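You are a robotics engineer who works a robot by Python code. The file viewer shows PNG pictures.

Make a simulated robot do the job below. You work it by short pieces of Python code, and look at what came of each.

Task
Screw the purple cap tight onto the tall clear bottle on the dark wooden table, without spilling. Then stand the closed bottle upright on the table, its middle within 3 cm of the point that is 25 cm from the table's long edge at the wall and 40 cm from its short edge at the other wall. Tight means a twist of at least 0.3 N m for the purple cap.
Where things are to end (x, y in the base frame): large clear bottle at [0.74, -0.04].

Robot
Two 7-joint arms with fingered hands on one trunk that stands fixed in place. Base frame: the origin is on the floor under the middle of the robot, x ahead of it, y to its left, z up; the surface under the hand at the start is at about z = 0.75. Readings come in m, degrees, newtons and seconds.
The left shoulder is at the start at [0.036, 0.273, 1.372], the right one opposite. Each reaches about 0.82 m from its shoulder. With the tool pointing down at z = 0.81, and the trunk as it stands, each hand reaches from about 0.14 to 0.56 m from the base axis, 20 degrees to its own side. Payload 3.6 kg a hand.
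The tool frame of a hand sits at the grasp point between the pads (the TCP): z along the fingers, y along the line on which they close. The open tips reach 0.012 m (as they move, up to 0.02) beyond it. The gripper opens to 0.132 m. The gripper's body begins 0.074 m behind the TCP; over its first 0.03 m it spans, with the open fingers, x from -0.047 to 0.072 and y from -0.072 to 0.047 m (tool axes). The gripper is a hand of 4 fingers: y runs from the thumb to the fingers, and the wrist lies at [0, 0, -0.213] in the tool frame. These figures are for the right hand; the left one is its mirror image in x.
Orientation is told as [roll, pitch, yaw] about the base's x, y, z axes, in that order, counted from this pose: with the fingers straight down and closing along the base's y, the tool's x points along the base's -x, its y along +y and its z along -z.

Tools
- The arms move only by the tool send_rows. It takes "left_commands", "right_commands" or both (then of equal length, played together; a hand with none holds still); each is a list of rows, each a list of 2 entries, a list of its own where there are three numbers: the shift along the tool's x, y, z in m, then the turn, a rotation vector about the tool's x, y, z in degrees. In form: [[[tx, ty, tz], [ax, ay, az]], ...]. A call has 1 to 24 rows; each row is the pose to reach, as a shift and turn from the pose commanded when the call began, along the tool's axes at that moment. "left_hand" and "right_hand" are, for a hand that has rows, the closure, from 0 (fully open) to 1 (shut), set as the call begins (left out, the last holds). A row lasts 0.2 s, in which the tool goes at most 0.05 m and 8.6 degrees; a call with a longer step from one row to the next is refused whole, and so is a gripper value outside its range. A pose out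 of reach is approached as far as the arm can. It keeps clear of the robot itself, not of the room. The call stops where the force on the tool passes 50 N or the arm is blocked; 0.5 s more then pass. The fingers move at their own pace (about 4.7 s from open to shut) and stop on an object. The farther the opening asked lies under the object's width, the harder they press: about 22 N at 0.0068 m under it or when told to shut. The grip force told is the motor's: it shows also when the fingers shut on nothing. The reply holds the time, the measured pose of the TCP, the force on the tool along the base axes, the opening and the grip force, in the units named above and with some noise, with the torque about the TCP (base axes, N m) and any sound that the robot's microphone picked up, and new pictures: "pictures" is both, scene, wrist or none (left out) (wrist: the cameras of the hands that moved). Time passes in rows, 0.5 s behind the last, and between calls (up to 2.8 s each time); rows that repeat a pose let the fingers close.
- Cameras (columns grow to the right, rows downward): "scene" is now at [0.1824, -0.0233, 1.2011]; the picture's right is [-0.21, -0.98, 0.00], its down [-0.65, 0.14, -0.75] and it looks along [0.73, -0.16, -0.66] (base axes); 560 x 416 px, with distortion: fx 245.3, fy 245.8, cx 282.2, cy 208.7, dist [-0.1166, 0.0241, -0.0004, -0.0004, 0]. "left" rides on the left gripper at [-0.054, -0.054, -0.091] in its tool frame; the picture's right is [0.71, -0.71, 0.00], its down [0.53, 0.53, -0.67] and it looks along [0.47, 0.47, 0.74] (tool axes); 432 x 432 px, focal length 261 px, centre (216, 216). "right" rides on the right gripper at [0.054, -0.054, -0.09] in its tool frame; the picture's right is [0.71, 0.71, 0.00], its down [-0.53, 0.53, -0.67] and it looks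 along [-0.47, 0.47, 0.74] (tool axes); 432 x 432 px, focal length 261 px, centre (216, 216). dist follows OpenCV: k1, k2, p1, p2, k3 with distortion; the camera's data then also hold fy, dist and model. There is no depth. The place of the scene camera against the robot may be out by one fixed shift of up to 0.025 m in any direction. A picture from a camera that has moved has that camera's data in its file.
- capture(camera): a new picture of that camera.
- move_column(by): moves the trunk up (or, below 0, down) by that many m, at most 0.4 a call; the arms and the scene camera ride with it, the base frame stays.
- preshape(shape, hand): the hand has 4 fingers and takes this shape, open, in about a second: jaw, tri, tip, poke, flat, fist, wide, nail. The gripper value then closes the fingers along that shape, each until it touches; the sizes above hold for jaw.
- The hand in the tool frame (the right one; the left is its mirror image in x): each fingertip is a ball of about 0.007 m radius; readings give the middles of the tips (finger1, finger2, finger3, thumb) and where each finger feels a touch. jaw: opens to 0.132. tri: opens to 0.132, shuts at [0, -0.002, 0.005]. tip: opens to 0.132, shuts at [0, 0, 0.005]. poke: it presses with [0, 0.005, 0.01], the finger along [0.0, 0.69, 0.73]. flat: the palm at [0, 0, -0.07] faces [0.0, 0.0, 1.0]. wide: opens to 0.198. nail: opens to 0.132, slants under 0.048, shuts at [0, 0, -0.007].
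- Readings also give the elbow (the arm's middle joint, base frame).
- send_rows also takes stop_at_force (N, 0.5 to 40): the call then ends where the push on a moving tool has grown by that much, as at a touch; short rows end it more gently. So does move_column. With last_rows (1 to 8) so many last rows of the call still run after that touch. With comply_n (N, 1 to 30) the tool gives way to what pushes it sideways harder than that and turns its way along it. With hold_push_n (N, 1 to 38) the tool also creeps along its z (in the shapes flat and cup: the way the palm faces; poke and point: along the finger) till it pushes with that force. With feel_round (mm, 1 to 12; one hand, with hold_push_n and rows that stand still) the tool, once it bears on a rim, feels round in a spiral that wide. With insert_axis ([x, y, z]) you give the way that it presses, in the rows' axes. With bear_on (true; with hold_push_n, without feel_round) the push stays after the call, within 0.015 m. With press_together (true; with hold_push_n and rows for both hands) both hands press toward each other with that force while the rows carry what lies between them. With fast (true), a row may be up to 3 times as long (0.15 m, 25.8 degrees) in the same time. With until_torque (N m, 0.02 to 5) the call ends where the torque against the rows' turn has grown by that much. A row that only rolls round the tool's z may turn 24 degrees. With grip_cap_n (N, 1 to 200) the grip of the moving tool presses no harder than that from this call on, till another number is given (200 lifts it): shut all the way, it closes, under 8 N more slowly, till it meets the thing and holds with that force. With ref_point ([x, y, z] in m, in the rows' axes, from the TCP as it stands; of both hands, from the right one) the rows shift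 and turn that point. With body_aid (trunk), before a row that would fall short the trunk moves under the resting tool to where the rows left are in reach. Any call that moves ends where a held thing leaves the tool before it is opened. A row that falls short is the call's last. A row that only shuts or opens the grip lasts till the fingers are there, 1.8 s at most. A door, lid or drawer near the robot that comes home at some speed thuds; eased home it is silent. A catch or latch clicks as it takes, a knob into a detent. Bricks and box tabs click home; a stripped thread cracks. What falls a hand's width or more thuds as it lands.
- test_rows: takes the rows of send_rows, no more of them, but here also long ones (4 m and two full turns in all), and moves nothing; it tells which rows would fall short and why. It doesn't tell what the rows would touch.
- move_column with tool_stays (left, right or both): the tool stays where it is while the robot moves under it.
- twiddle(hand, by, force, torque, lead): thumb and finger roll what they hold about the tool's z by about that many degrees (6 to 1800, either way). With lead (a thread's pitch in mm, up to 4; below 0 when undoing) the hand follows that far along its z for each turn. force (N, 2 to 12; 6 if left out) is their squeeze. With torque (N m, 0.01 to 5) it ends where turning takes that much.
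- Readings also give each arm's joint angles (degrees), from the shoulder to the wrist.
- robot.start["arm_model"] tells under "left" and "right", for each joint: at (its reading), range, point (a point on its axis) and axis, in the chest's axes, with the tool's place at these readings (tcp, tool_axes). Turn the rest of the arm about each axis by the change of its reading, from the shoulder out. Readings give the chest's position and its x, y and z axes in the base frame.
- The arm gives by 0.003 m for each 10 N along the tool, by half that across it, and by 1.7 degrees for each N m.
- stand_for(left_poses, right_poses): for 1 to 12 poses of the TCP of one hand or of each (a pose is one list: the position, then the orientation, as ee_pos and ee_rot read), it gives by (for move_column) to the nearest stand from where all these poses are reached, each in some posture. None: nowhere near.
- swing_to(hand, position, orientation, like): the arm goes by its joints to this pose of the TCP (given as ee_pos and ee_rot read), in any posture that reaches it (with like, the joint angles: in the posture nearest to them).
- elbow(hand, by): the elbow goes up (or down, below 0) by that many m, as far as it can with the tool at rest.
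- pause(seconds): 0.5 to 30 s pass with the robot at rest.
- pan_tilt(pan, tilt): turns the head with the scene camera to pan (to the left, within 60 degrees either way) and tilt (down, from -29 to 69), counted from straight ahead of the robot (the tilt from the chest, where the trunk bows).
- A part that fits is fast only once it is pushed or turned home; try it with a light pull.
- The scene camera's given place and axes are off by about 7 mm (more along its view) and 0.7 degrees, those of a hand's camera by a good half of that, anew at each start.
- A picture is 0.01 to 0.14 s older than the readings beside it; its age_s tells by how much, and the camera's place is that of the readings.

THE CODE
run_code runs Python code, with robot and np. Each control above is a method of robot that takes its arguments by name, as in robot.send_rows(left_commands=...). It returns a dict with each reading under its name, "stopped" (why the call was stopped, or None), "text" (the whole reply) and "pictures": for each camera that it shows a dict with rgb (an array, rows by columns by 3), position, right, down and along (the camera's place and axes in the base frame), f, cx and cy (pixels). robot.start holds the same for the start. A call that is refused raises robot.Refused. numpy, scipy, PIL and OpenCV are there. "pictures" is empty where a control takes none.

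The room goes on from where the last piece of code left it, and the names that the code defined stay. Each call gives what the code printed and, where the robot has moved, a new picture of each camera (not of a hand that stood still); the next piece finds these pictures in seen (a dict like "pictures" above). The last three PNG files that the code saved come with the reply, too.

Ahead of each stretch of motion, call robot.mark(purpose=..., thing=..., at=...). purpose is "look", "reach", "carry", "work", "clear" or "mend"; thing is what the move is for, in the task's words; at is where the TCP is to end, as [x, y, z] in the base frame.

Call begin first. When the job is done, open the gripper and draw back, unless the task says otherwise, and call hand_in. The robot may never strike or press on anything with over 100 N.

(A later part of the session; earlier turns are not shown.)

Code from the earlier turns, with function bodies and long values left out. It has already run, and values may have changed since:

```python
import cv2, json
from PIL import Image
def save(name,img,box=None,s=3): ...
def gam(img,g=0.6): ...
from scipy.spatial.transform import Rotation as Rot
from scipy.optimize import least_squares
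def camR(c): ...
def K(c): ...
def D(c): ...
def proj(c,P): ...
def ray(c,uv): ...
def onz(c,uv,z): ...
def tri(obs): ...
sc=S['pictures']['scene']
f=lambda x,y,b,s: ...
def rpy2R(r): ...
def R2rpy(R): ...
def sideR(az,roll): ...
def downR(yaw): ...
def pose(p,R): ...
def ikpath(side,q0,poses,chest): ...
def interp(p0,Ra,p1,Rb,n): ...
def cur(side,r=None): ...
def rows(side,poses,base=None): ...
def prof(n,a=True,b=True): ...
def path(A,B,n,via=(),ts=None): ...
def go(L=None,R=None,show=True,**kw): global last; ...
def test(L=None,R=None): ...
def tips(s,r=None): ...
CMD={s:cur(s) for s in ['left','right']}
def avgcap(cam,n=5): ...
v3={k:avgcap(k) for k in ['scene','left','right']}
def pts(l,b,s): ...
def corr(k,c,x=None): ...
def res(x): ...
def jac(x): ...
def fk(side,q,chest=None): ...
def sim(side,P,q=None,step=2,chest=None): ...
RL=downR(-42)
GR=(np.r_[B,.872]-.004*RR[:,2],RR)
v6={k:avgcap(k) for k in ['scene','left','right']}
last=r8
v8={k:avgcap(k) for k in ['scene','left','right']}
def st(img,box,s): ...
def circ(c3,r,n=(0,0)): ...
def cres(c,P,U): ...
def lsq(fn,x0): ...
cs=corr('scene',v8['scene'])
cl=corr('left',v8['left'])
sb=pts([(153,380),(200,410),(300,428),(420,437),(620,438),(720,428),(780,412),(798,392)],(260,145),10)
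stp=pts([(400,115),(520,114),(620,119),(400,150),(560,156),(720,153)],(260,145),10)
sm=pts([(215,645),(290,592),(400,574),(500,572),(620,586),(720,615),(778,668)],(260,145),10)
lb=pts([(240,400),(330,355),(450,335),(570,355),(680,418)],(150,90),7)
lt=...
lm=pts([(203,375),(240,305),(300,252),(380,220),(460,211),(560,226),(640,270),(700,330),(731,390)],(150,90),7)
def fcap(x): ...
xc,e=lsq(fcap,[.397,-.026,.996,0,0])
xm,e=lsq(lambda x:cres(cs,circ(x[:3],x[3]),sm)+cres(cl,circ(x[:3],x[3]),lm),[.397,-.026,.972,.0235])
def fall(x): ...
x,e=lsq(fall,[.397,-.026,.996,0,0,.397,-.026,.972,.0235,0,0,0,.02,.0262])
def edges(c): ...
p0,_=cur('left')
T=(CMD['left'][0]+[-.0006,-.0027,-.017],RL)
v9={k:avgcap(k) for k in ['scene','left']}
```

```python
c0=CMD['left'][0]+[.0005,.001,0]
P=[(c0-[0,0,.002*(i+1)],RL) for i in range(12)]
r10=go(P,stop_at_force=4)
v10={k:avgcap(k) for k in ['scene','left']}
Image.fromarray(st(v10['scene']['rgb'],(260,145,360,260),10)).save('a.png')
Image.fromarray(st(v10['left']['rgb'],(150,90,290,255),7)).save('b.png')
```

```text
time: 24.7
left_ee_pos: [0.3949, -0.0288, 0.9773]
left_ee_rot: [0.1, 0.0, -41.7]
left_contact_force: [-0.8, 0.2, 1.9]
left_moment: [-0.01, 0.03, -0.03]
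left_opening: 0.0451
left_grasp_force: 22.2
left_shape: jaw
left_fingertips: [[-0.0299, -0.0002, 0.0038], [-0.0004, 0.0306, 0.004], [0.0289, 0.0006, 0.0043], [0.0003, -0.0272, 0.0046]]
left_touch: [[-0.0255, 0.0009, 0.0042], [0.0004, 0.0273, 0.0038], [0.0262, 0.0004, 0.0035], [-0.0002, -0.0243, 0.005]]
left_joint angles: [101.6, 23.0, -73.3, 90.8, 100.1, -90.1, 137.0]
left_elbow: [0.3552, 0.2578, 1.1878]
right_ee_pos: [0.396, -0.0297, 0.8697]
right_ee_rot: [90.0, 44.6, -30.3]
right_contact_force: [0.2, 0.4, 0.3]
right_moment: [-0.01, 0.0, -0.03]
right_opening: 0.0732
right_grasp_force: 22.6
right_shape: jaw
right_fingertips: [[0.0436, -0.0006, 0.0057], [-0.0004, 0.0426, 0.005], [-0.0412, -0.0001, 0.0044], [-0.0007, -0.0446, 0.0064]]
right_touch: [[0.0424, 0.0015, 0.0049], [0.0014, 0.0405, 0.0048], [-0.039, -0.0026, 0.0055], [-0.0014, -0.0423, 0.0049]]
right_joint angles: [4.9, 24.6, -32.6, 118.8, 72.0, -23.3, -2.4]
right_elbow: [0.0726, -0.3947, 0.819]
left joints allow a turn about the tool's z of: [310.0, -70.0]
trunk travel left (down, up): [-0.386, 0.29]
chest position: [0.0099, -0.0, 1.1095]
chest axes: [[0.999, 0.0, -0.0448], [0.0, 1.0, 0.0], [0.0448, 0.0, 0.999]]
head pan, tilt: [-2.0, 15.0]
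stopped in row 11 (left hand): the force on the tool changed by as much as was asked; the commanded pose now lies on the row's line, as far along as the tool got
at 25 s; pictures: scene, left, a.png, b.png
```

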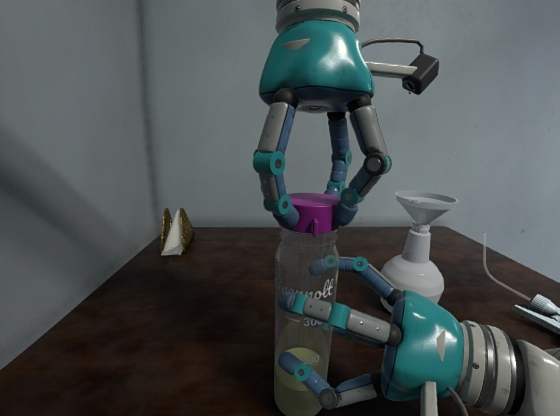

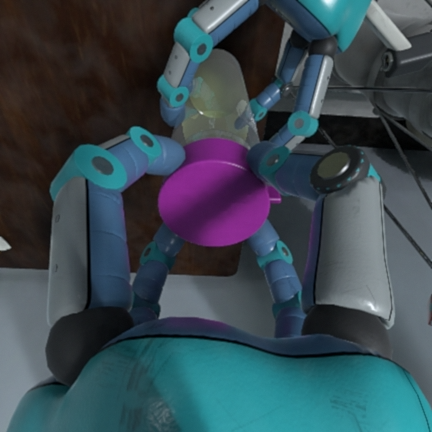

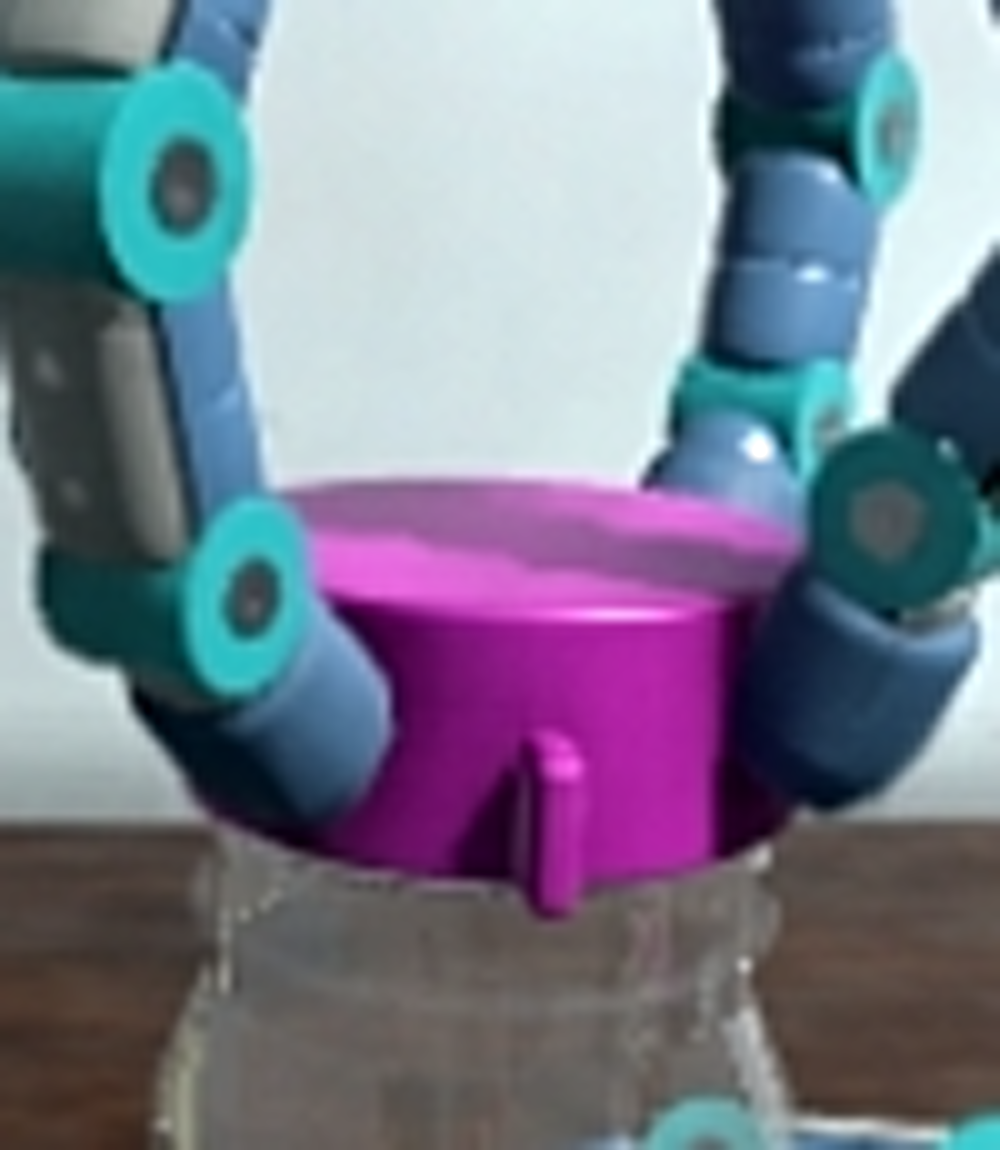

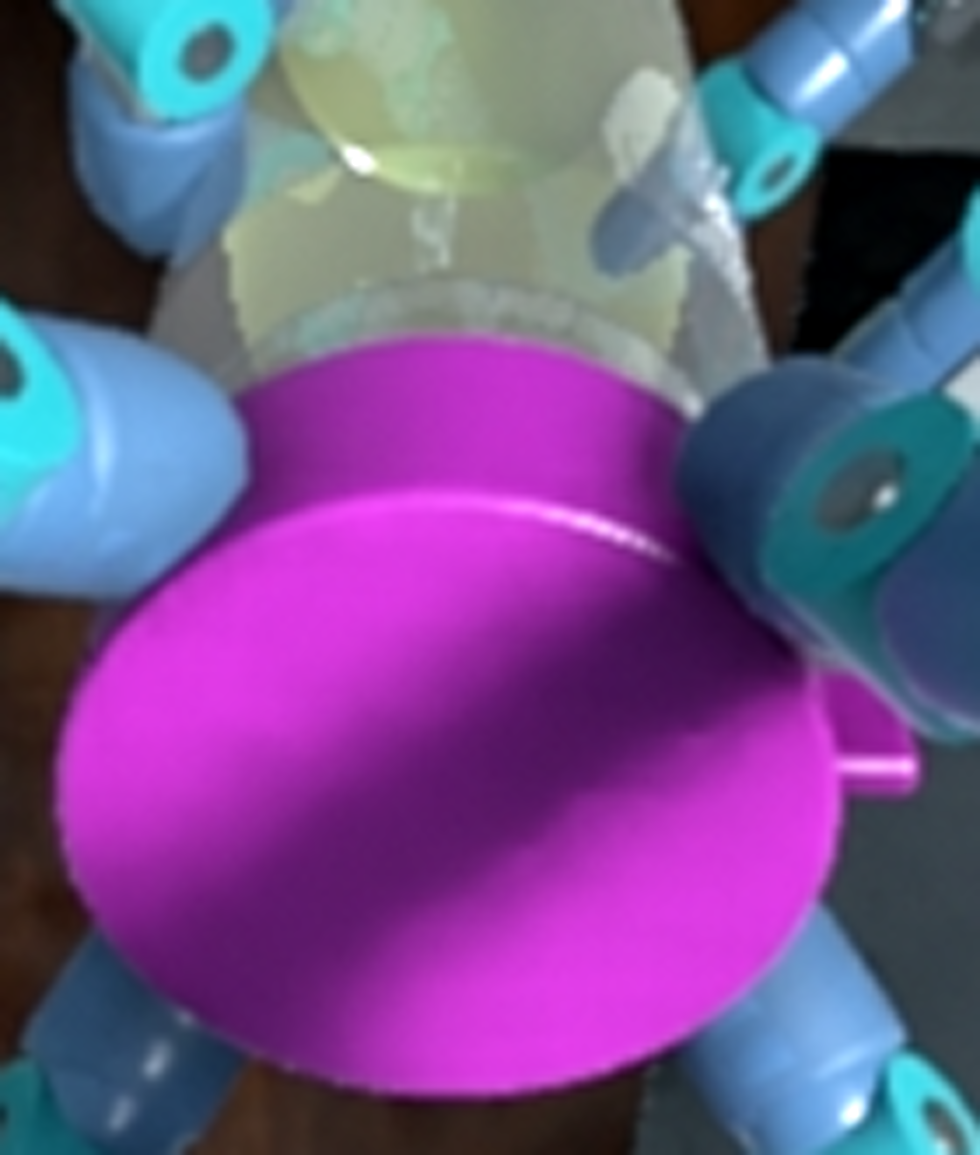

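```python
robot.mark(purpose="work",thing="purple cap",at=[0.395,-0.027,0.974])
steps=[6,12]+[16]*13+[12]+[10,9,9,8,8,8,8,6]
ang=np.cumsum(steps);print(ang[-1],len(ang))
r11=robot.send_rows(left_commands=[[[0,0,0],[0,0,float(a)]] for a in ang],ref_point=[0,0.0015,0],hold_push_n=5,until_torque=0.45)
last=r11;print(r11['text'])
v11={k:avgcap(k) for k in ['scene','left','right']}
Image.fromarray(st(v11['scene']['rgb'],(260,145,360,260),10)).save('a.png')
save('b.png',gam(v11['right']['rgb']),None,2)
```

```text
304 24
time: 30.0
left_ee_pos: [0.3966, -0.0299, 0.9736]
left_ee_rot: [-0.4, 0.0, 14.2]
left_contact_force: [-1.0, -0.1, 5.2]
left_moment: [0.03, 0.05, 0.04]
left_opening: 0.0451
left_grasp_force: 21.7
left_shape: jaw
left_fingertips: [[-0.0299, -0.0002, 0.0038], [-0.0004, 0.0306, 0.004], [0.0289, 0.0006, 0.0043], [0.0003, -0.0272, 0.0046]]
left_touch: [[-0.026, 0.001, 0.0036], [-0.0004, 0.0265, 0.0039], [0.0257, 0.0002, 0.0037], [0.0013, -0.0242, 0.0052]]
left_joint angles: [92.8, 19.4, -62.8, 90.4, 90.7, -99.8, -166.6]
left_elbow: [0.3621, 0.2562, 1.1381]
right_ee_pos: [0.3961, -0.0296, 0.8696]
right_ee_rot: [90.0, 44.6, -30.3]
right_contact_force: [0.7, -0.5, 0.8]
right_moment: [0.0, -0.01, -0.05]
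right_opening: 0.0732
right_grasp_force: 22.3
right_shape: jaw
right_fingertips: [[0.0436, -0.0006, 0.0057], [-0.0004, 0.0426, 0.005], [-0.0412, -0.0001, 0.0044], [-0.0007, -0.0446, 0.0064]]
right_touch: [[0.0418, 0.0012, 0.0054], [0.002, 0.0404, 0.0052], [-0.0393, -0.0018, 0.0053], [-0.0019, -0.0425, 0.0052]]
right_joint angles: [4.9, 24.6, -32.6, 118.8, 71.9, -23.2, -2.4]
right_elbow: [0.0726, -0.3947, 0.819]
left joints allow a turn about the tool's z of: [0.0, -340.0]
trunk travel left (down, up): [-0.386, 0.29]
chest position: [0.0098, -0.0, 1.1096]
chest axes: [[0.999, 0.0, -0.0446], [0.0, 1.0, 0.0], [0.0446, 0.0, 0.999]]
head pan, tilt: [-2.0, 15.0]
at 30 s; pictures: scene, left, a.png, b.png
```

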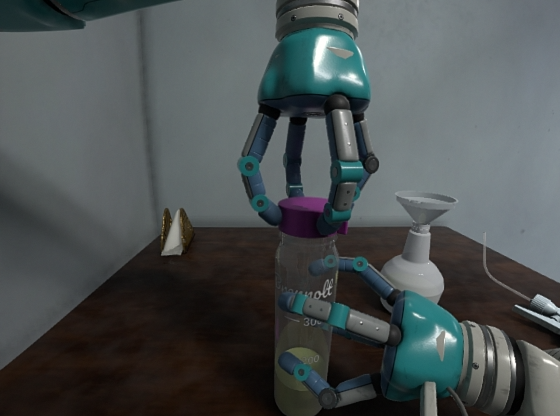

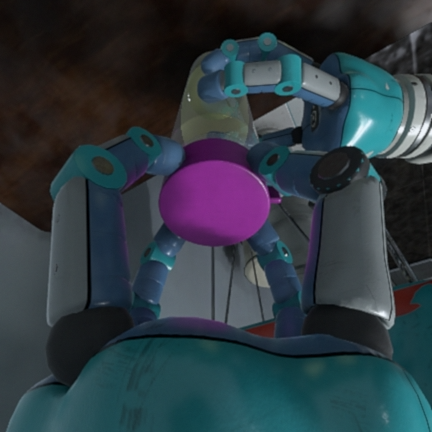

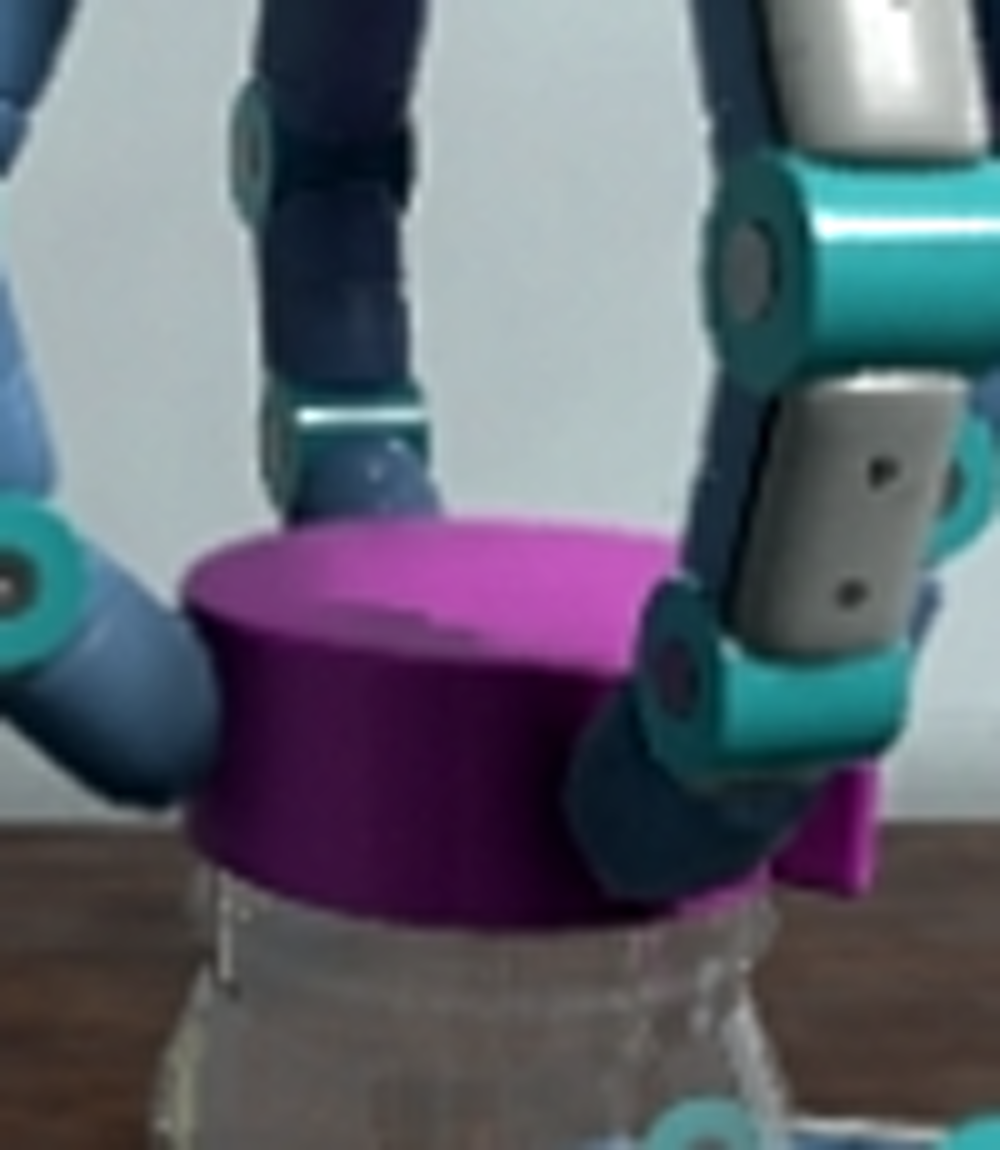

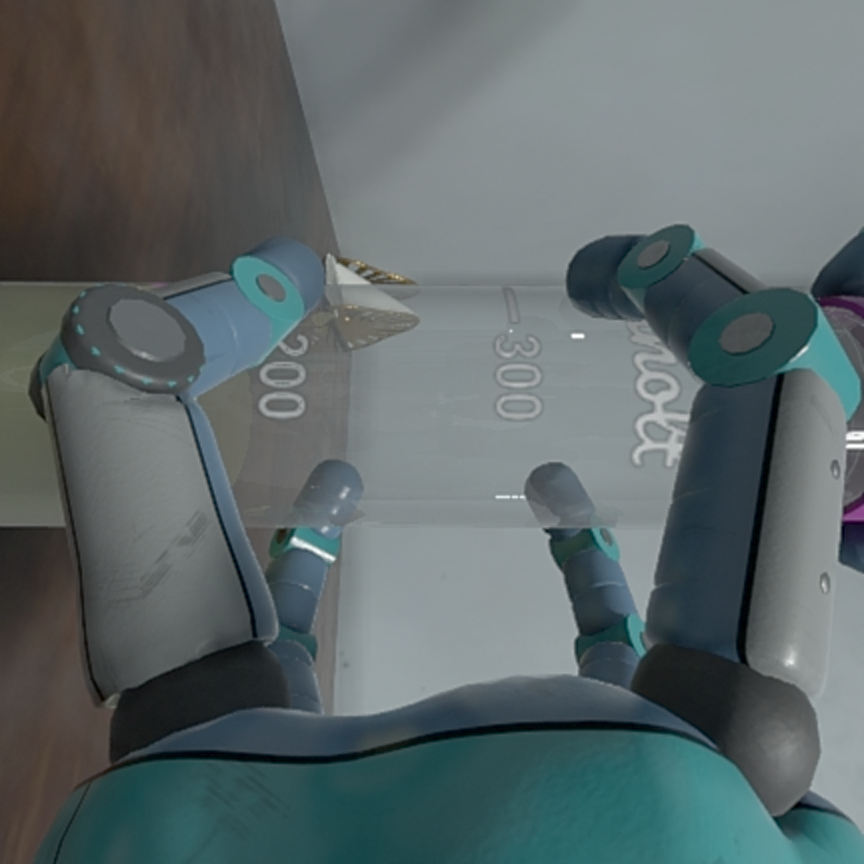

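```python
robot.mark(purpose="work",thing="purple cap",at=[0.397,-0.029,0.974])
r12=robot.send_rows(left_commands=[[[0,0,0],[0,0,0]]],left_hand=0.37);last=r12
print(r12['time'],r12['left_opening'],r12['left_ee_pos'],r12['left_fingertips'],r12['stopped'])
if r12['left_opening']>0.078:
    ang=-np.cumsum([10,18]+[23.5]*9+[19.5,11]);print(ang[-1])
    r13=robot.send_rows(left_commands=[[[0,0,0],[0,0,float(a)]] for a in ang],ref_point=[0,0.0013,0]);last=r13;print(r13['text'])
v13={k:avgcap(k) for k in ['scene','left']}
Image.fromarray(st(v13['scene']['rgb'],(260,145,360,260),10)).save('a.png')
```

```text
32.5 0.0828 [0.3964, -0.0301, 0.9736] [[-0.0487, 0.0001, 0.0059], [0.0, 0.0481, 0.0047], [0.0479, -0.0004, 0.0046], [-0.0002, -0.048, 0.0041]] None
-270.0
time: 35.6
left_ee_pos: [0.3957, -0.0284, 0.9728]
left_ee_rot: [-0.1, -0.3, -75.6]
left_contact_force: [0.1, 0.6, -1.1]
left_moment: [-0.01, 0.01, 0.03]
left_opening: 0.0828
left_grasp_force: 0.1
left_shape: jaw
left_fingertips: [[-0.0487, 0.0001, 0.0059], [0.0, 0.0481, 0.0047], [0.0479, -0.0004, 0.0046], [-0.0002, -0.048, 0.0041]]
left_joint angles: [92.7, 19.7, -63.2, 91.0, 90.9, -99.4, 103.9]
left_elbow: [0.3617, 0.2545, 1.1379]
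right_ee_pos: [0.396, -0.0295, 0.8697]
right_ee_rot: [90.0, 44.6, -30.3]
right_contact_force: [-0.5, -1.1, -0.3]
right_moment: [-0.03, 0.0, 0.03]
right_opening: 0.0732
right_grasp_force: 22.0
right_shape: jaw
right_fingertips: [[0.0436, -0.0006, 0.0057], [-0.0004, 0.0426, 0.005], [-0.0412, -0.0001, 0.0044], [-0.0007, -0.0446, 0.0064]]
right_touch: [[0.0414, 0.0022, 0.005], [0.0012, 0.0406, 0.0048], [-0.0389, -0.0021, 0.0048], [-0.0023, -0.0417, 0.0052]]
right_joint angles: [4.9, 24.6, -32.6, 118.8, 72.1, -23.2, -2.4]
right_elbow: [0.0726, -0.3947, 0.819]
left joints allow a turn about the tool's z of: [270.0, -70.0]
trunk travel left (down, up): [-0.386, 0.29]
chest position: [0.0101, 0.0001, 1.1096]
chest axes: [[0.999, 0.0, -0.0449], [0.0, 1.0, -0.0001], [0.0449, 0.0001, 0.999]]
head pan, tilt: [-2.0, 15.0]
at 36 s; pictures: scene, left, a.png
```

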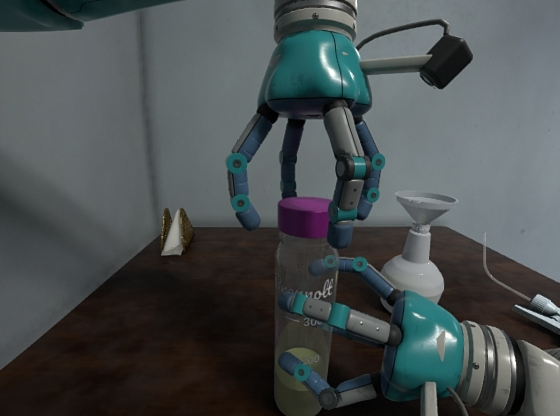

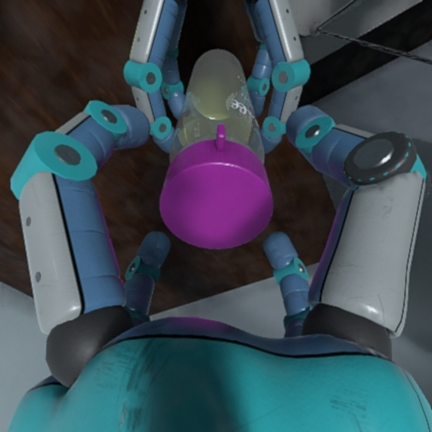

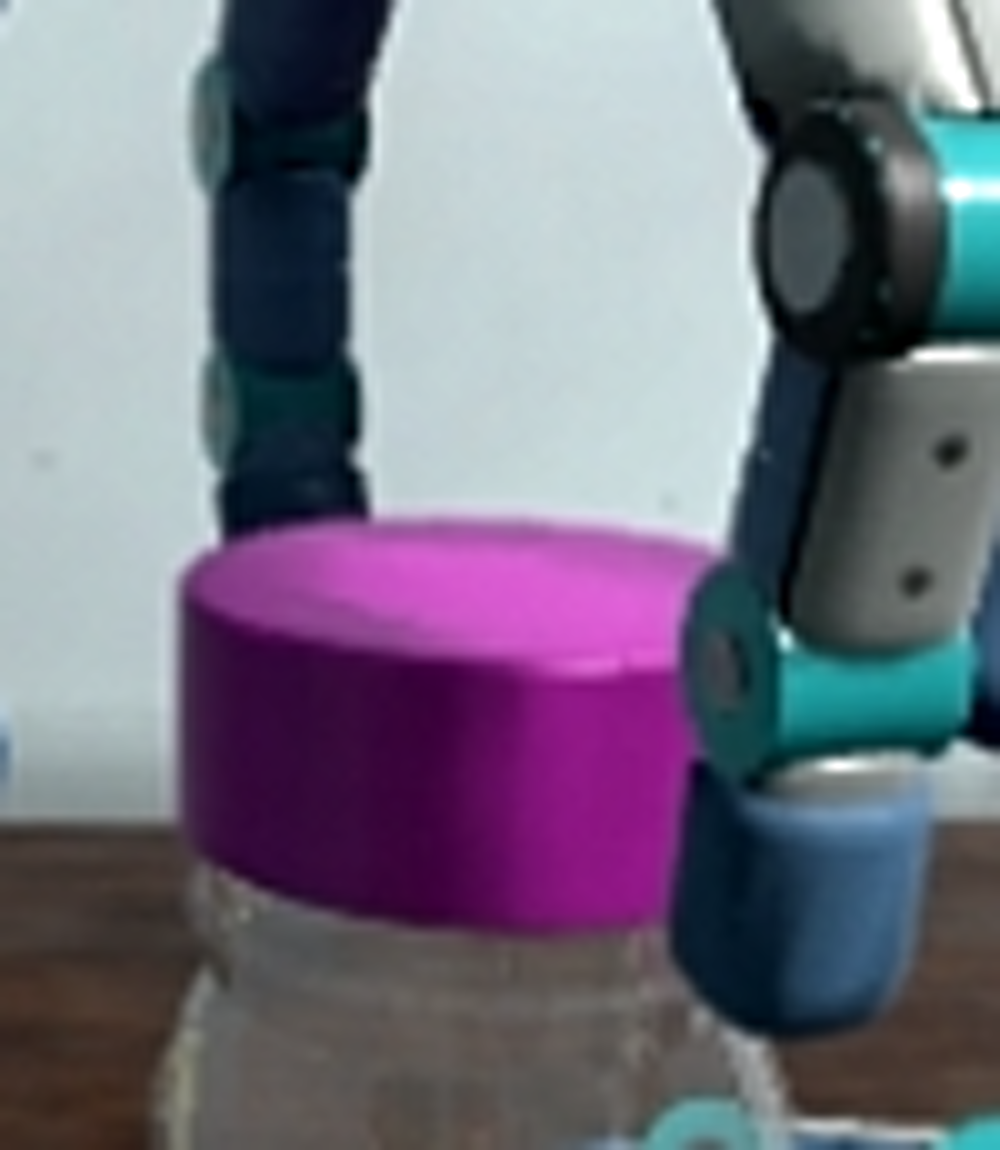

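```python
robot.mark(purpose="work",thing="purple cap",at=[0.396,-0.028,0.972])
r14=robot.send_rows(left_commands=[[[0,0,0],[0,0,0]]],left_hand=1.0);last=r14
for k in ['time','left_opening','left_grasp_force','left_contact_force','left_moment','left_touch','stopped']: print(k,r14.get(k))
if r14['left_grasp_force']>15:
    ang=np.cumsum([4]+[7]*23)
    r15=robot.send_rows(left_commands=[[[0,0,0],[0,0,float(a)]] for a in ang],ref_point=[0,0.0015,0],hold_push_n=4,until_torque=0.45)
    last=r15;print(r15['text'])
v15={k:avgcap(k) for k in ['scene','left','right']}
Image.fromarray(st(v15['scene']['rgb'],(260,145,360,260),10)).save('a.png')
save('b.png',gam(v15['right']['rgb']),None,2)
```

```text
time 38.0
left_opening 0.0458
left_grasp_force 22.1
left_contact_force [0.1, 0.7, 0.1]
left_moment [0.01, 0.02, -0.04]
left_touch [[-0.0264, -0.0003, 0.0052], [0.0004, 0.0264, 0.0046], [0.026, -0.0001, 0.0051], [-0.0005, -0.0257, 0.0056]]
stopped None
time: 42.9
left_ee_pos: [0.3977, -0.0275, 0.9694]
left_ee_rot: [0.3, 0.1, 141.5]
left_contact_force: [-0.7, 0.7, 1.9]
left_moment: [0.01, 0.06, 0.11]
left_opening: 0.0463
left_grasp_force: 21.6
left_shape: jaw
left_fingertips: [[-0.0291, 0.0001, 0.0044], [0.0, 0.0312, 0.0053], [0.0295, -0.0002, 0.0044], [-0.0003, -0.028, 0.0047]]
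left_touch: [[-0.0255, 0.0009, 0.0042], [0.001, 0.027, 0.0044], [0.0262, 0.0004, 0.0047], [-0.001, -0.0249, 0.0046]]
left_joint angles: [91.3, 19.2, -62.0, 90.6, 89.5, -100.6, -39.6]
left_elbow: [0.3641, 0.2578, 1.1302]
right_ee_pos: [0.3956, -0.0296, 0.8704]
right_ee_rot: [90.1, 44.6, -31.3]
right_contact_force: [-0.1, -0.2, 1.5]
right_moment: [-0.04, 0.0, -0.13]
right_opening: 0.073
right_grasp_force: 22.0
right_shape: jaw
right_fingertips: [[0.0436, -0.0006, 0.0057], [-0.0004, 0.0426, 0.005], [-0.0412, -0.0001, 0.0044], [-0.0007, -0.0446, 0.0064]]
right_touch: [[0.0424, 0.0021, 0.0047], [0.0019, 0.0398, 0.0048], [-0.0391, -0.0028, 0.0048], [-0.0026, -0.0419, 0.0047]]
right_joint angles: [4.2, 23.7, -32.3, 119.0, 69.9, -23.2, -1.4]
right_elbow: [0.0662, -0.3946, 0.8161]
left joints allow a turn about the tool's z of: [130.0, -210.0]
trunk travel left (down, up): [-0.386, 0.29]
chest position: [0.0098, -0.0, 1.1097]
chest axes: [[0.999, 0.0, -0.0446], [0.0, 1.0, 0.0], [0.0446, 0.0, 0.999]]
head pan, tilt: [-2.0, 15.0]
stopped in row 22 (left hand): the torque grew by the amount asked; the commanded pose is now the measured one
at 43 s; pictures: scene, left, a.png, b.png
```

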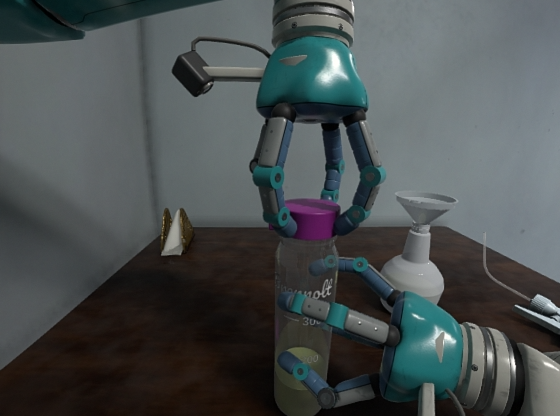

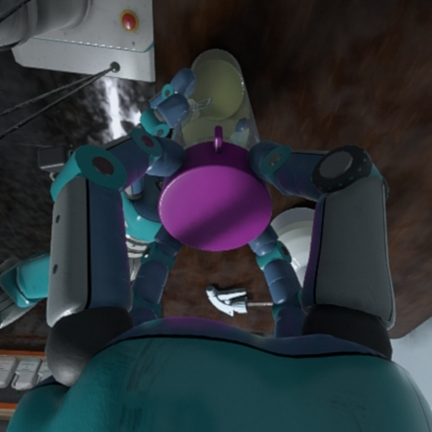

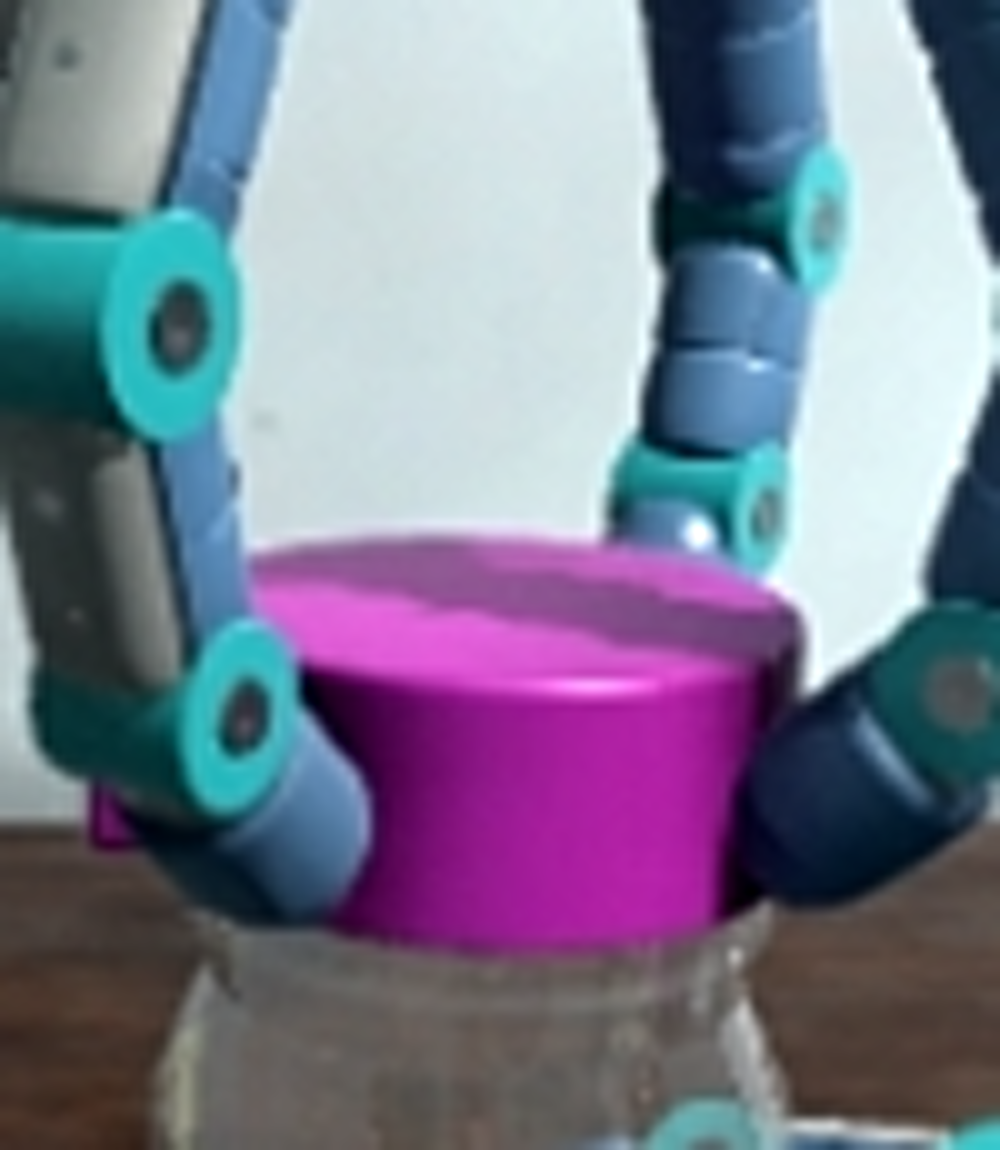

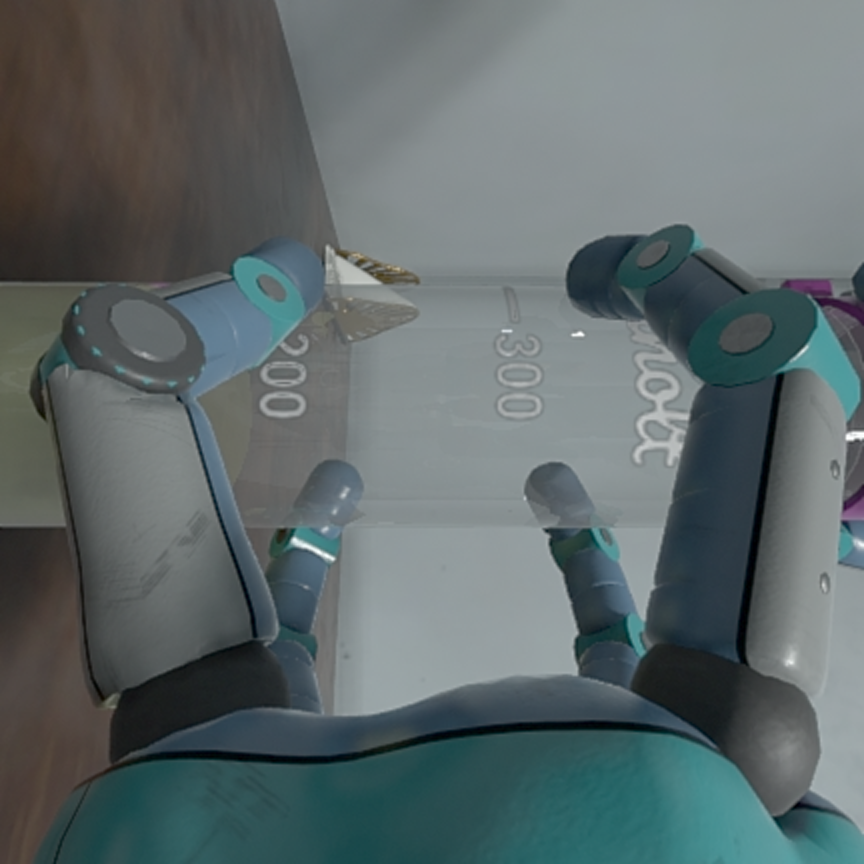

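```python
robot.mark(purpose="work",thing="purple cap",at=[0.398,-0.0275,0.969])
r16=robot.send_rows(left_commands=[[[0,0,0],[0,0,a]] for a in [.5,1.0,1.5,1.9]],until_torque=0.5)
last=r16
for k in ['time','left_ee_rot','right_ee_rot','left_contact_force','left_moment','right_moment','stopped']: print(k,r16.get(k))
print([k for k in r16 if 'sound' in k], r16['text'][-250:])
```

```text
time 44.2
left_ee_rot [0.3, -0.1, 140.2]
right_ee_rot [90.1, 44.6, -31.3]
left_contact_force [0.7, 0.4, 0.8]
left_moment [0.01, 0.02, 0.27]
right_moment [0.0, 0.0, -0.28]
stopped None
[] eft joints allow a turn about the tool's z of: [130.0, -210.0]
trunk travel left (down, up): [-0.386, 0.29]
chest position: [0.0097, -0.0, 1.1097]
chest axes: [[0.999, 0.0, -0.0445], [0.0, 1.0, 0.0], [0.0445, 0.0, 0.999]]
head pan, tilt: [-2.0, 15.0]
at 44 s; pictures: scene
```

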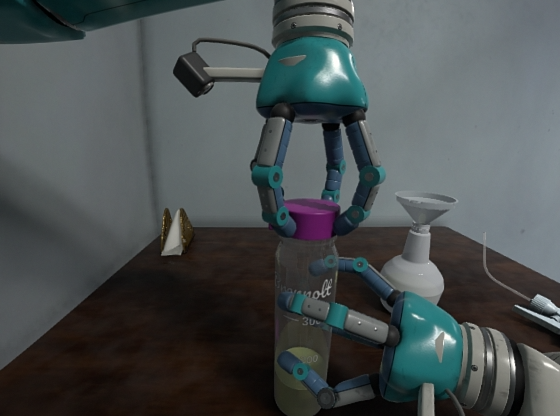

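```python
r17=robot.send_rows(left_commands=[[[0,0,0],[0,0,a]] for a in [1.0,2.0,3.0]],until_torque=0.35)
last=r17
for k in ['time','left_ee_rot','right_ee_rot','left_contact_force','left_moment','right_moment','stopped']: print(k,r17.get(k))
print([k for k in r17 if 'sound' in k], r17['text'][-150:])
```

```text
time 45.3
left_ee_rot [0.0, 0.1, 137.1]
right_ee_rot [90.2, 44.5, -31.7]
left_contact_force [-0.3, -1.4, 0.4]
left_moment [-0.01, 0.02, 0.55]
right_moment [-0.03, -0.04, -0.5]
stopped None
[] hest position: [0.0096, 0.0001, 1.1097]
chest axes: [[0.999, 0.0, -0.0445], [0.0, 1.0, -0.0001], [0.0445, 0.0001, 0.999]]
head pan, tilt: [-2.0, 15.0]
at 45 s; pictures: scene, left
```

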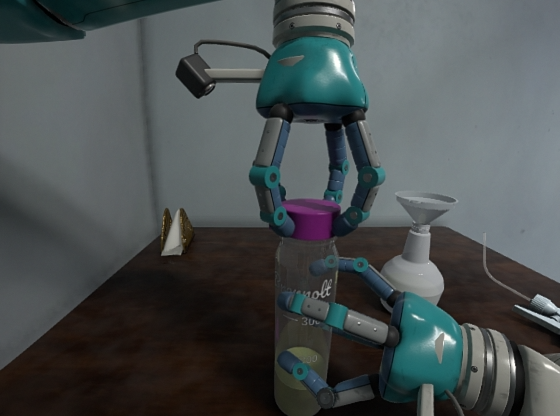

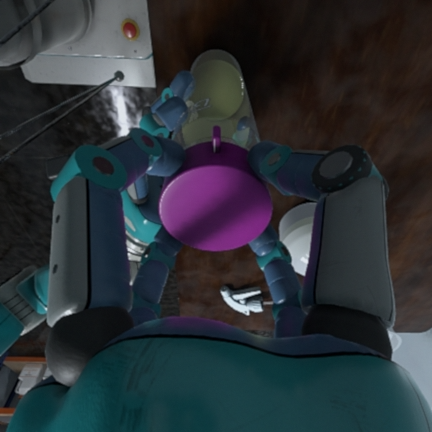

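```python
CMD={s:cur(s) for s in ['left','right']}
CMD['right']=GR
fun,_=tri([(corr('scene',sc),(349,166)),(corr('scene',v3['scene']),(376,27.5)),(corr('scene',v8['scene']),(426,196))]);print('funnel',fun,_)
pl,Rl=CMD['left']
LU=path(CMD['left'],([.415,.02,1.07],Rl),8,via=[pl+[0,0,.06],pl+[0,0,.085]])
sim('left',LU);test(LU)
RE=sideR(7,-45)
END=(np.array([.74,-.04,.872])-.004*RE[:,2],RE)
n=20;ts=prof(n)
P=path(GR,(END[0]+[0,0,.009],RE),n,via=[GR[0]+[0,0,.06],END[0]+[0,.01,.06]],ts=ts)
tr=np.clip((ts-.03)/.8,0,1)
PC=[(p,sideR(60+(7-60)*t,-45)) for (p,_),t in zip(P,tr)]
o=ikpath('right',last['right_joint angles'],PC,None)
for (p,R),(q,e,el) in zip(PC,o):
    w=p-.213*R[:,2];seg=np.r_[np.linspace(el,w,20),np.linspace(w,p,20)]
    print(np.round(p,3),np.round(q),round(e,4),np.round(el,3),round(np.linalg.norm(seg[:,:2]-fun[:2],axis=1).min(),3))
test(None,PC)
```

```text
funnel [ 0.5522 -0.2384  0.9479] [0.0011639390815003537, 0.002368805366539953, 0.0034060936905080308]
left [ 0.398 -0.028  0.976] [  92.   19.  -62.   90.   90. -101.  -44.] 0.0 [0.362  0.2546 1.1339]
left [ 0.398 -0.027  1.011] [  95.   20.  -59.   88.   93. -104.  -44.] 0.0 [0.3609 0.252  1.154 ]
left [ 0.403 -0.014  1.05 ] [  98.   22.  -56.   87.   96. -107.  -46.] 0.0 [0.3591 0.2589 1.1753]
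left [0.413 0.014 1.068] [  98.   26.  -55.   88.   97. -109.  -48.] 0.0 [0.3584 0.281  1.1828]
left [0.415 0.02  1.07 ] [  98.   27.  -54.   88.   98. -109.  -49.] 0.0001 [0.3581 0.2861 1.1833]
every row is in reach
left fingertips at the last pose, as now bent (base frame): [[0.395, 0.041, 1.065], [0.395, -0.001, 1.065], [0.437, 0.001, 1.064], [0.435, 0.041, 1.064]]
[ 0.396 -0.029  0.877] [  5.  24. -32. 119.  71. -24.  -1.] 0.0 [ 0.072 -0.396  0.821] 0.24
[ 0.402 -0.029  0.886] [  6.  23. -31. 120.  67. -26.   3.] 0.0 [ 0.073 -0.389  0.819] 0.236
[ 0.416 -0.03   0.895] [  6.  19. -28. 120.  60. -28.   8.] 0.0 [ 0.073 -0.371  0.813] 0.23
[ 0.436 -0.03   0.903] [  6.  14. -26. 119.  53. -30.  12.] 0.0 [ 0.076 -0.346  0.807] 0.22
[ 0.457 -0.03   0.908] [  7.  10. -24. 118.  47. -32.  14.] 0.0 [ 0.08  -0.322  0.803] 0.21
[ 0.478 -0.03   0.912] [  8.   5. -22. 115.  41. -32.  16.] 0.0 [ 0.086 -0.298  0.802] 0.201
[ 0.5   -0.03   0.914] [  9.   1. -20. 113.  36. -33.  17.] 0.0 [ 0.092 -0.274  0.803] 0.192
[ 0.521 -0.031  0.916] [ 11.  -4. -17. 110.  31. -32.  17.] 0.0 [ 0.099 -0.251  0.806] 0.185
[ 0.543 -0.031  0.917] [ 12.  -8. -15. 106.  26. -31.  18.] 0.0 [ 0.107 -0.229  0.811] 0.18
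[ 0.564 -0.031  0.918] [ 15. -12. -12. 103.  21. -29.  18.] 0.0 [ 0.116 -0.207  0.818] 0.176
[ 0.586 -0.032  0.918] [ 17. -16.  -9.  98.  16. -27.  18.] 0.0 [ 0.125 -0.185  0.827] 0.173
[ 0.607 -0.032  0.918] [ 20. -20.  -5.  93.  11. -24.  18.] 0.0 [ 0.136 -0.165  0.839] 0.173
[ 0.629 -0.033  0.916] [ 24. -21.  -3.  88.  -1. -20.  28.] 0.0001 [ 0.151 -0.159  0.847] 0.174
[ 0.65  -0.033  0.914] [ 28. -22.  -0.  82. -16. -17.  42.] 0.0 [ 0.168 -0.152  0.858] 0.177
[ 0.672 -0.034  0.912] [ 33. -22.   2.  74. -38. -15.  64.] 0.0 [ 0.186 -0.148  0.87 ] 0.182
[ 0.693 -0.035  0.907] [ 39. -22.   6.  67. -58. -13.  83.] 0.0 [ 0.205 -0.144  0.885] 0.185
[ 0.713 -0.036  0.901] [ 44. -23.  14.  59. -72.  -8.  94.] 0.0001 [ 0.223 -0.14   0.901] 0.181
[ 0.728 -0.038  0.894] [ 48. -21.  16.  52. -96.  -8. 120.] 0.0001 [ 0.239 -0.146  0.911] 0.178
[ 0.735 -0.039  0.886] [  49.  -16.    8.   47. -101.  -12.  134.] 0.0 [ 0.253 -0.164  0.914] 0.172
[ 0.736 -0.04   0.881] [  49.  -15.    5.   45. -103.  -13.  139.] 0.0 [ 0.256 -0.169  0.914] 0.171
every row is in reach
right fingertips at the last pose, as now bent (base frame): [[0.738, -0.015, 0.913], [0.745, -0.076, 0.912], [0.745, -0.075, 0.853], [0.738, -0.015, 0.851]]
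at 45 s; pictures: scene
```

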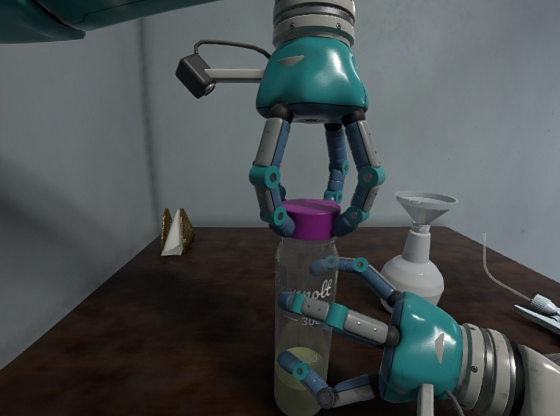

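```python
AE=15
RE=sideR(AE,-45)
END=(np.array([.74,-.038,.872])-.004*RE[:,2],RE)
P=path(GR,(END[0]+[0,0,.009],RE),n,via=[GR[0]+[0,0,.06],END[0]+[0,.01,.06]],ts=ts)
tr=np.clip((ts-.05)/.9,0,1)
PC=[(p,sideR(60+(AE-60)*t,-45)) for (p,_),t in zip(P,tr)]
o=ikpath('right',last['right_joint angles'],PC,None)
for (p,R),(q,e,el) in list(zip(PC,o))[1::2]:
    w=p-.213*R[:,2];seg=np.r_[np.linspace(el,w,20),np.linspace(w,p,20)]
    print(np.round(p,3),np.round(q),round(e,4),np.round(el,3),round(np.linalg.norm(seg[:,:2]-fun[:2],axis=1).min(),3))
test(None,PC)
robot.mark(purpose="clear",thing="purple cap",at=[.415,.02,1.07])
r18=go([CMD['left']],left_hand=0.3,show=False);print(r18['left_opening'],r18['stopped'])
if r18['left_opening']>.075: r19=go(LU,left_hand=0.0)
v19={k:avgcap(k) for k in ['scene','left','right']}
Image.fromarray(st(v19['scene']['rgb'],(260,165,360,280),10)).save('a.png')
```

```text
[ 0.402 -0.029  0.886] [  6.  24. -31. 119.  70. -26.   2.] 0.0 [ 0.078 -0.393  0.821] 0.234
[ 0.436 -0.03   0.903] [  8.  18. -27. 118.  59. -29.  10.] 0.0 [ 0.089 -0.363  0.813] 0.215
[ 0.478 -0.03   0.912] [ 11.  11. -23. 114.  50. -31.  14.] 0.0 [ 0.106 -0.328  0.809] 0.192
[ 0.521 -0.03   0.916] [ 15.   5. -19. 108.  43. -31.  16.] 0.0 [ 0.124 -0.295  0.811] 0.173
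[ 0.564 -0.03   0.918] [ 19.  -1. -16. 101.  35. -30.  17.] 0.0 [ 0.144 -0.263  0.818] 0.158
[ 0.607 -0.031  0.918] [ 24.  -6. -11.  93.  29. -26.  18.] 0.0 [ 0.165 -0.232  0.83 ] 0.148
[ 0.65  -0.032  0.914] [ 30. -11.  -5.  82.  22. -21.  18.] 0.0 [ 0.188 -0.204  0.848] 0.143
[ 0.693 -0.034  0.907] [ 38. -15.   3.  69.  15. -14.  18.] 0.0 [ 0.215 -0.179  0.874] 0.145
[ 0.728 -0.037  0.894] [ 46. -17.  12.  54.  10.  -4.  18.] 0.0 [ 0.242 -0.165  0.903] 0.15
[ 0.736 -0.039  0.881] [ 48. -15.  11.  48.  12.  -0.  20.] 0.0 [ 0.254 -0.175  0.909] 0.145
every row is in reach
right fingertips at the last pose, as now bent (base frame): [[0.734, -0.014, 0.913], [0.749, -0.073, 0.912], [0.749, -0.072, 0.853], [0.734, -0.014, 0.851]]
0.0894 None
time: 49.1
left_ee_pos: [0.4155, 0.0224, 1.0699]
left_ee_rot: [0.0, 0.1, 136.2]
left_contact_force: [1.4, -0.4, 0.1]
left_moment: [0.0, 0.0, -0.01]
left_opening: 0.1322
left_grasp_force: 0.0
left_shape: jaw
left_fingertips: [[-0.0729, -0.0002, 0.0044], [0.0004, 0.0728, 0.0048], [0.0734, 0.0, 0.0053], [-0.0005, -0.0729, 0.0059]]
left_joint angles: [104.6, 31.4, -64.5, 89.1, 105.4, -101.0, -51.4]
left_elbow: [0.3504, 0.2972, 1.2201]
right_ee_pos: [0.3958, -0.0296, 0.8703]
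right_ee_rot: [90.2, 44.6, -30.8]
right_contact_force: [-0.1, -0.7, 1.5]
right_moment: [0.01, -0.04, 0.01]
right_opening: 0.073
right_grasp_force: 21.8
right_shape: jaw
right_fingertips: [[0.0436, -0.0006, 0.0057], [-0.0004, 0.0426, 0.005], [-0.0412, -0.0001, 0.0044], [-0.0007, -0.0446, 0.0064]]
right_touch: [[0.0419, 0.002, 0.0048], [0.0021, 0.04, 0.0048], [-0.0385, -0.0025, 0.0056], [-0.0018, -0.0421, 0.0045]]
right_joint angles: [4.5, 24.1, -32.5, 118.8, 70.9, -23.0, -2.0]
right_elbow: [0.0692, -0.396, 0.8211]
left joints allow a turn about the tool's z of: [120.0, -260.0]
trunk travel left (down, up): [-0.386, 0.29]
chest position: [0.0099, -0.0, 1.1101]
chest axes: [[0.999, 0.0, -0.0446], [0.0, 1.0, 0.0], [0.0446, 0.0, 0.999]]
head pan, tilt: [-2.0, 15.0]
at 49 s; pictures: scene, left, a.png
```

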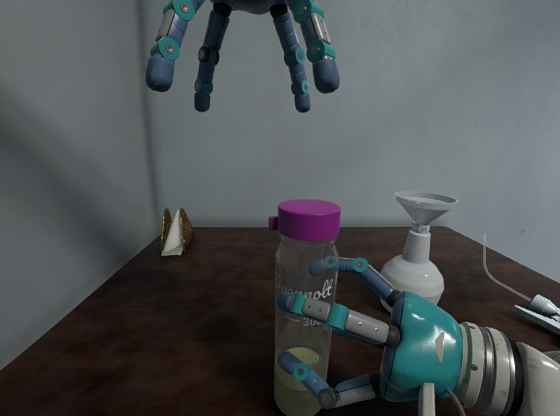

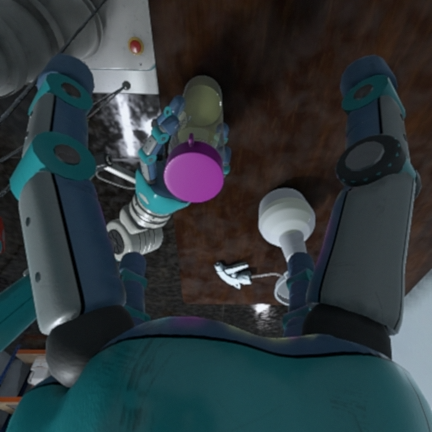

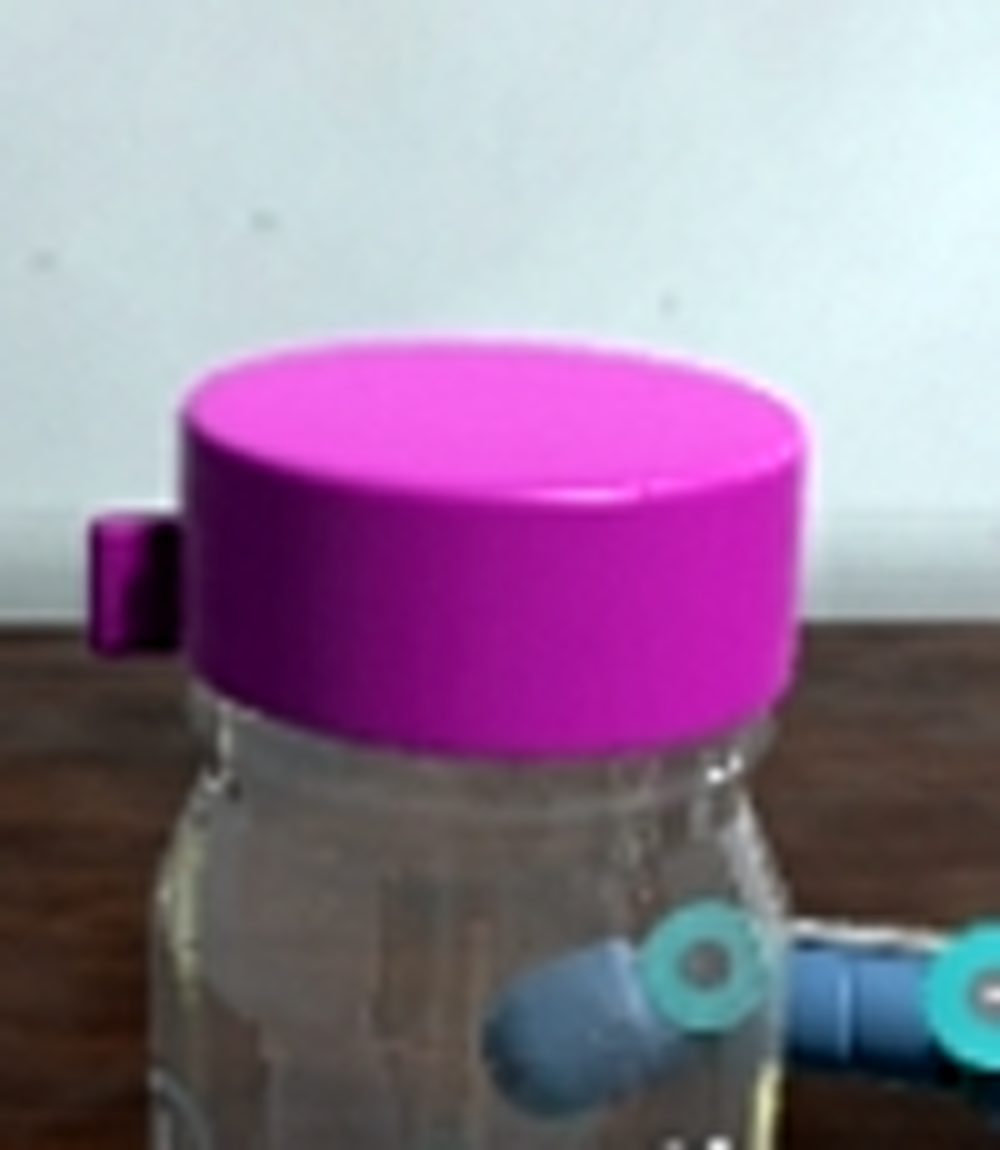

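```python
robot.mark(purpose="carry",thing="closed tall clear bottle",at=[float(x) for x in END[0]])
r20=go(None,PC)
v20={k:avgcap(k) for k in ['scene','left','right']}
save('a.png',gam(v20['scene']['rgb']),(220,160,560,416),3.5)
```

```text
time: 56.2
left_ee_pos: [0.416, 0.0214, 1.0692]
left_ee_rot: [0.0, 0.0, 136.2]
left_contact_force: [-0.1, -0.5, -0.6]
left_moment: [0.0, -0.01, 0.02]
left_opening: 0.1322
left_grasp_force: 0.1
left_shape: jaw
left_fingertips: [[-0.0729, -0.0002, 0.0044], [0.0004, 0.0728, 0.0048], [0.0734, 0.0, 0.0053], [-0.0005, -0.0729, 0.0059]]
left_joint angles: [104.7, 31.4, -64.5, 89.1, 105.4, -101.0, -51.4]
left_elbow: [0.3504, 0.2972, 1.2201]
right_ee_pos: [0.7373, -0.0443, 0.8818]
right_ee_rot: [90.4, 44.6, -75.3]
right_contact_force: [-0.2, 0.6, -2.1]
right_moment: [-0.04, -0.01, 0.02]
right_opening: 0.073
right_grasp_force: 22.2
right_shape: jaw
right_fingertips: [[0.0436, -0.0006, 0.0057], [-0.0004, 0.0426, 0.005], [-0.0412, -0.0001, 0.0044], [-0.0007, -0.0446, 0.0064]]
right_touch: [[0.0409, 0.0022, 0.0054], [0.0018, 0.0391, 0.005], [-0.0386, -0.0016, 0.0052], [-0.0018, -0.0422, 0.0047]]
right_joint angles: [48.6, -0.7, -20.7, 50.3, -70.5, -15.1, 133.4]
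right_elbow: [0.2765, -0.2308, 0.9098]
right joints allow a turn about the tool's z of: [50.0, -360.0]
trunk travel left (down, up): [-0.386, 0.29]
chest position: [0.0102, -0.0007, 1.1094]
chest axes: [[0.999, 0.0, -0.0453], [0.0, 1.0, 0.0], [0.0453, 0.0, 0.999]]
head pan, tilt: [-2.0, 15.0]
at 56 s; pictures: scene, right, a.png
```

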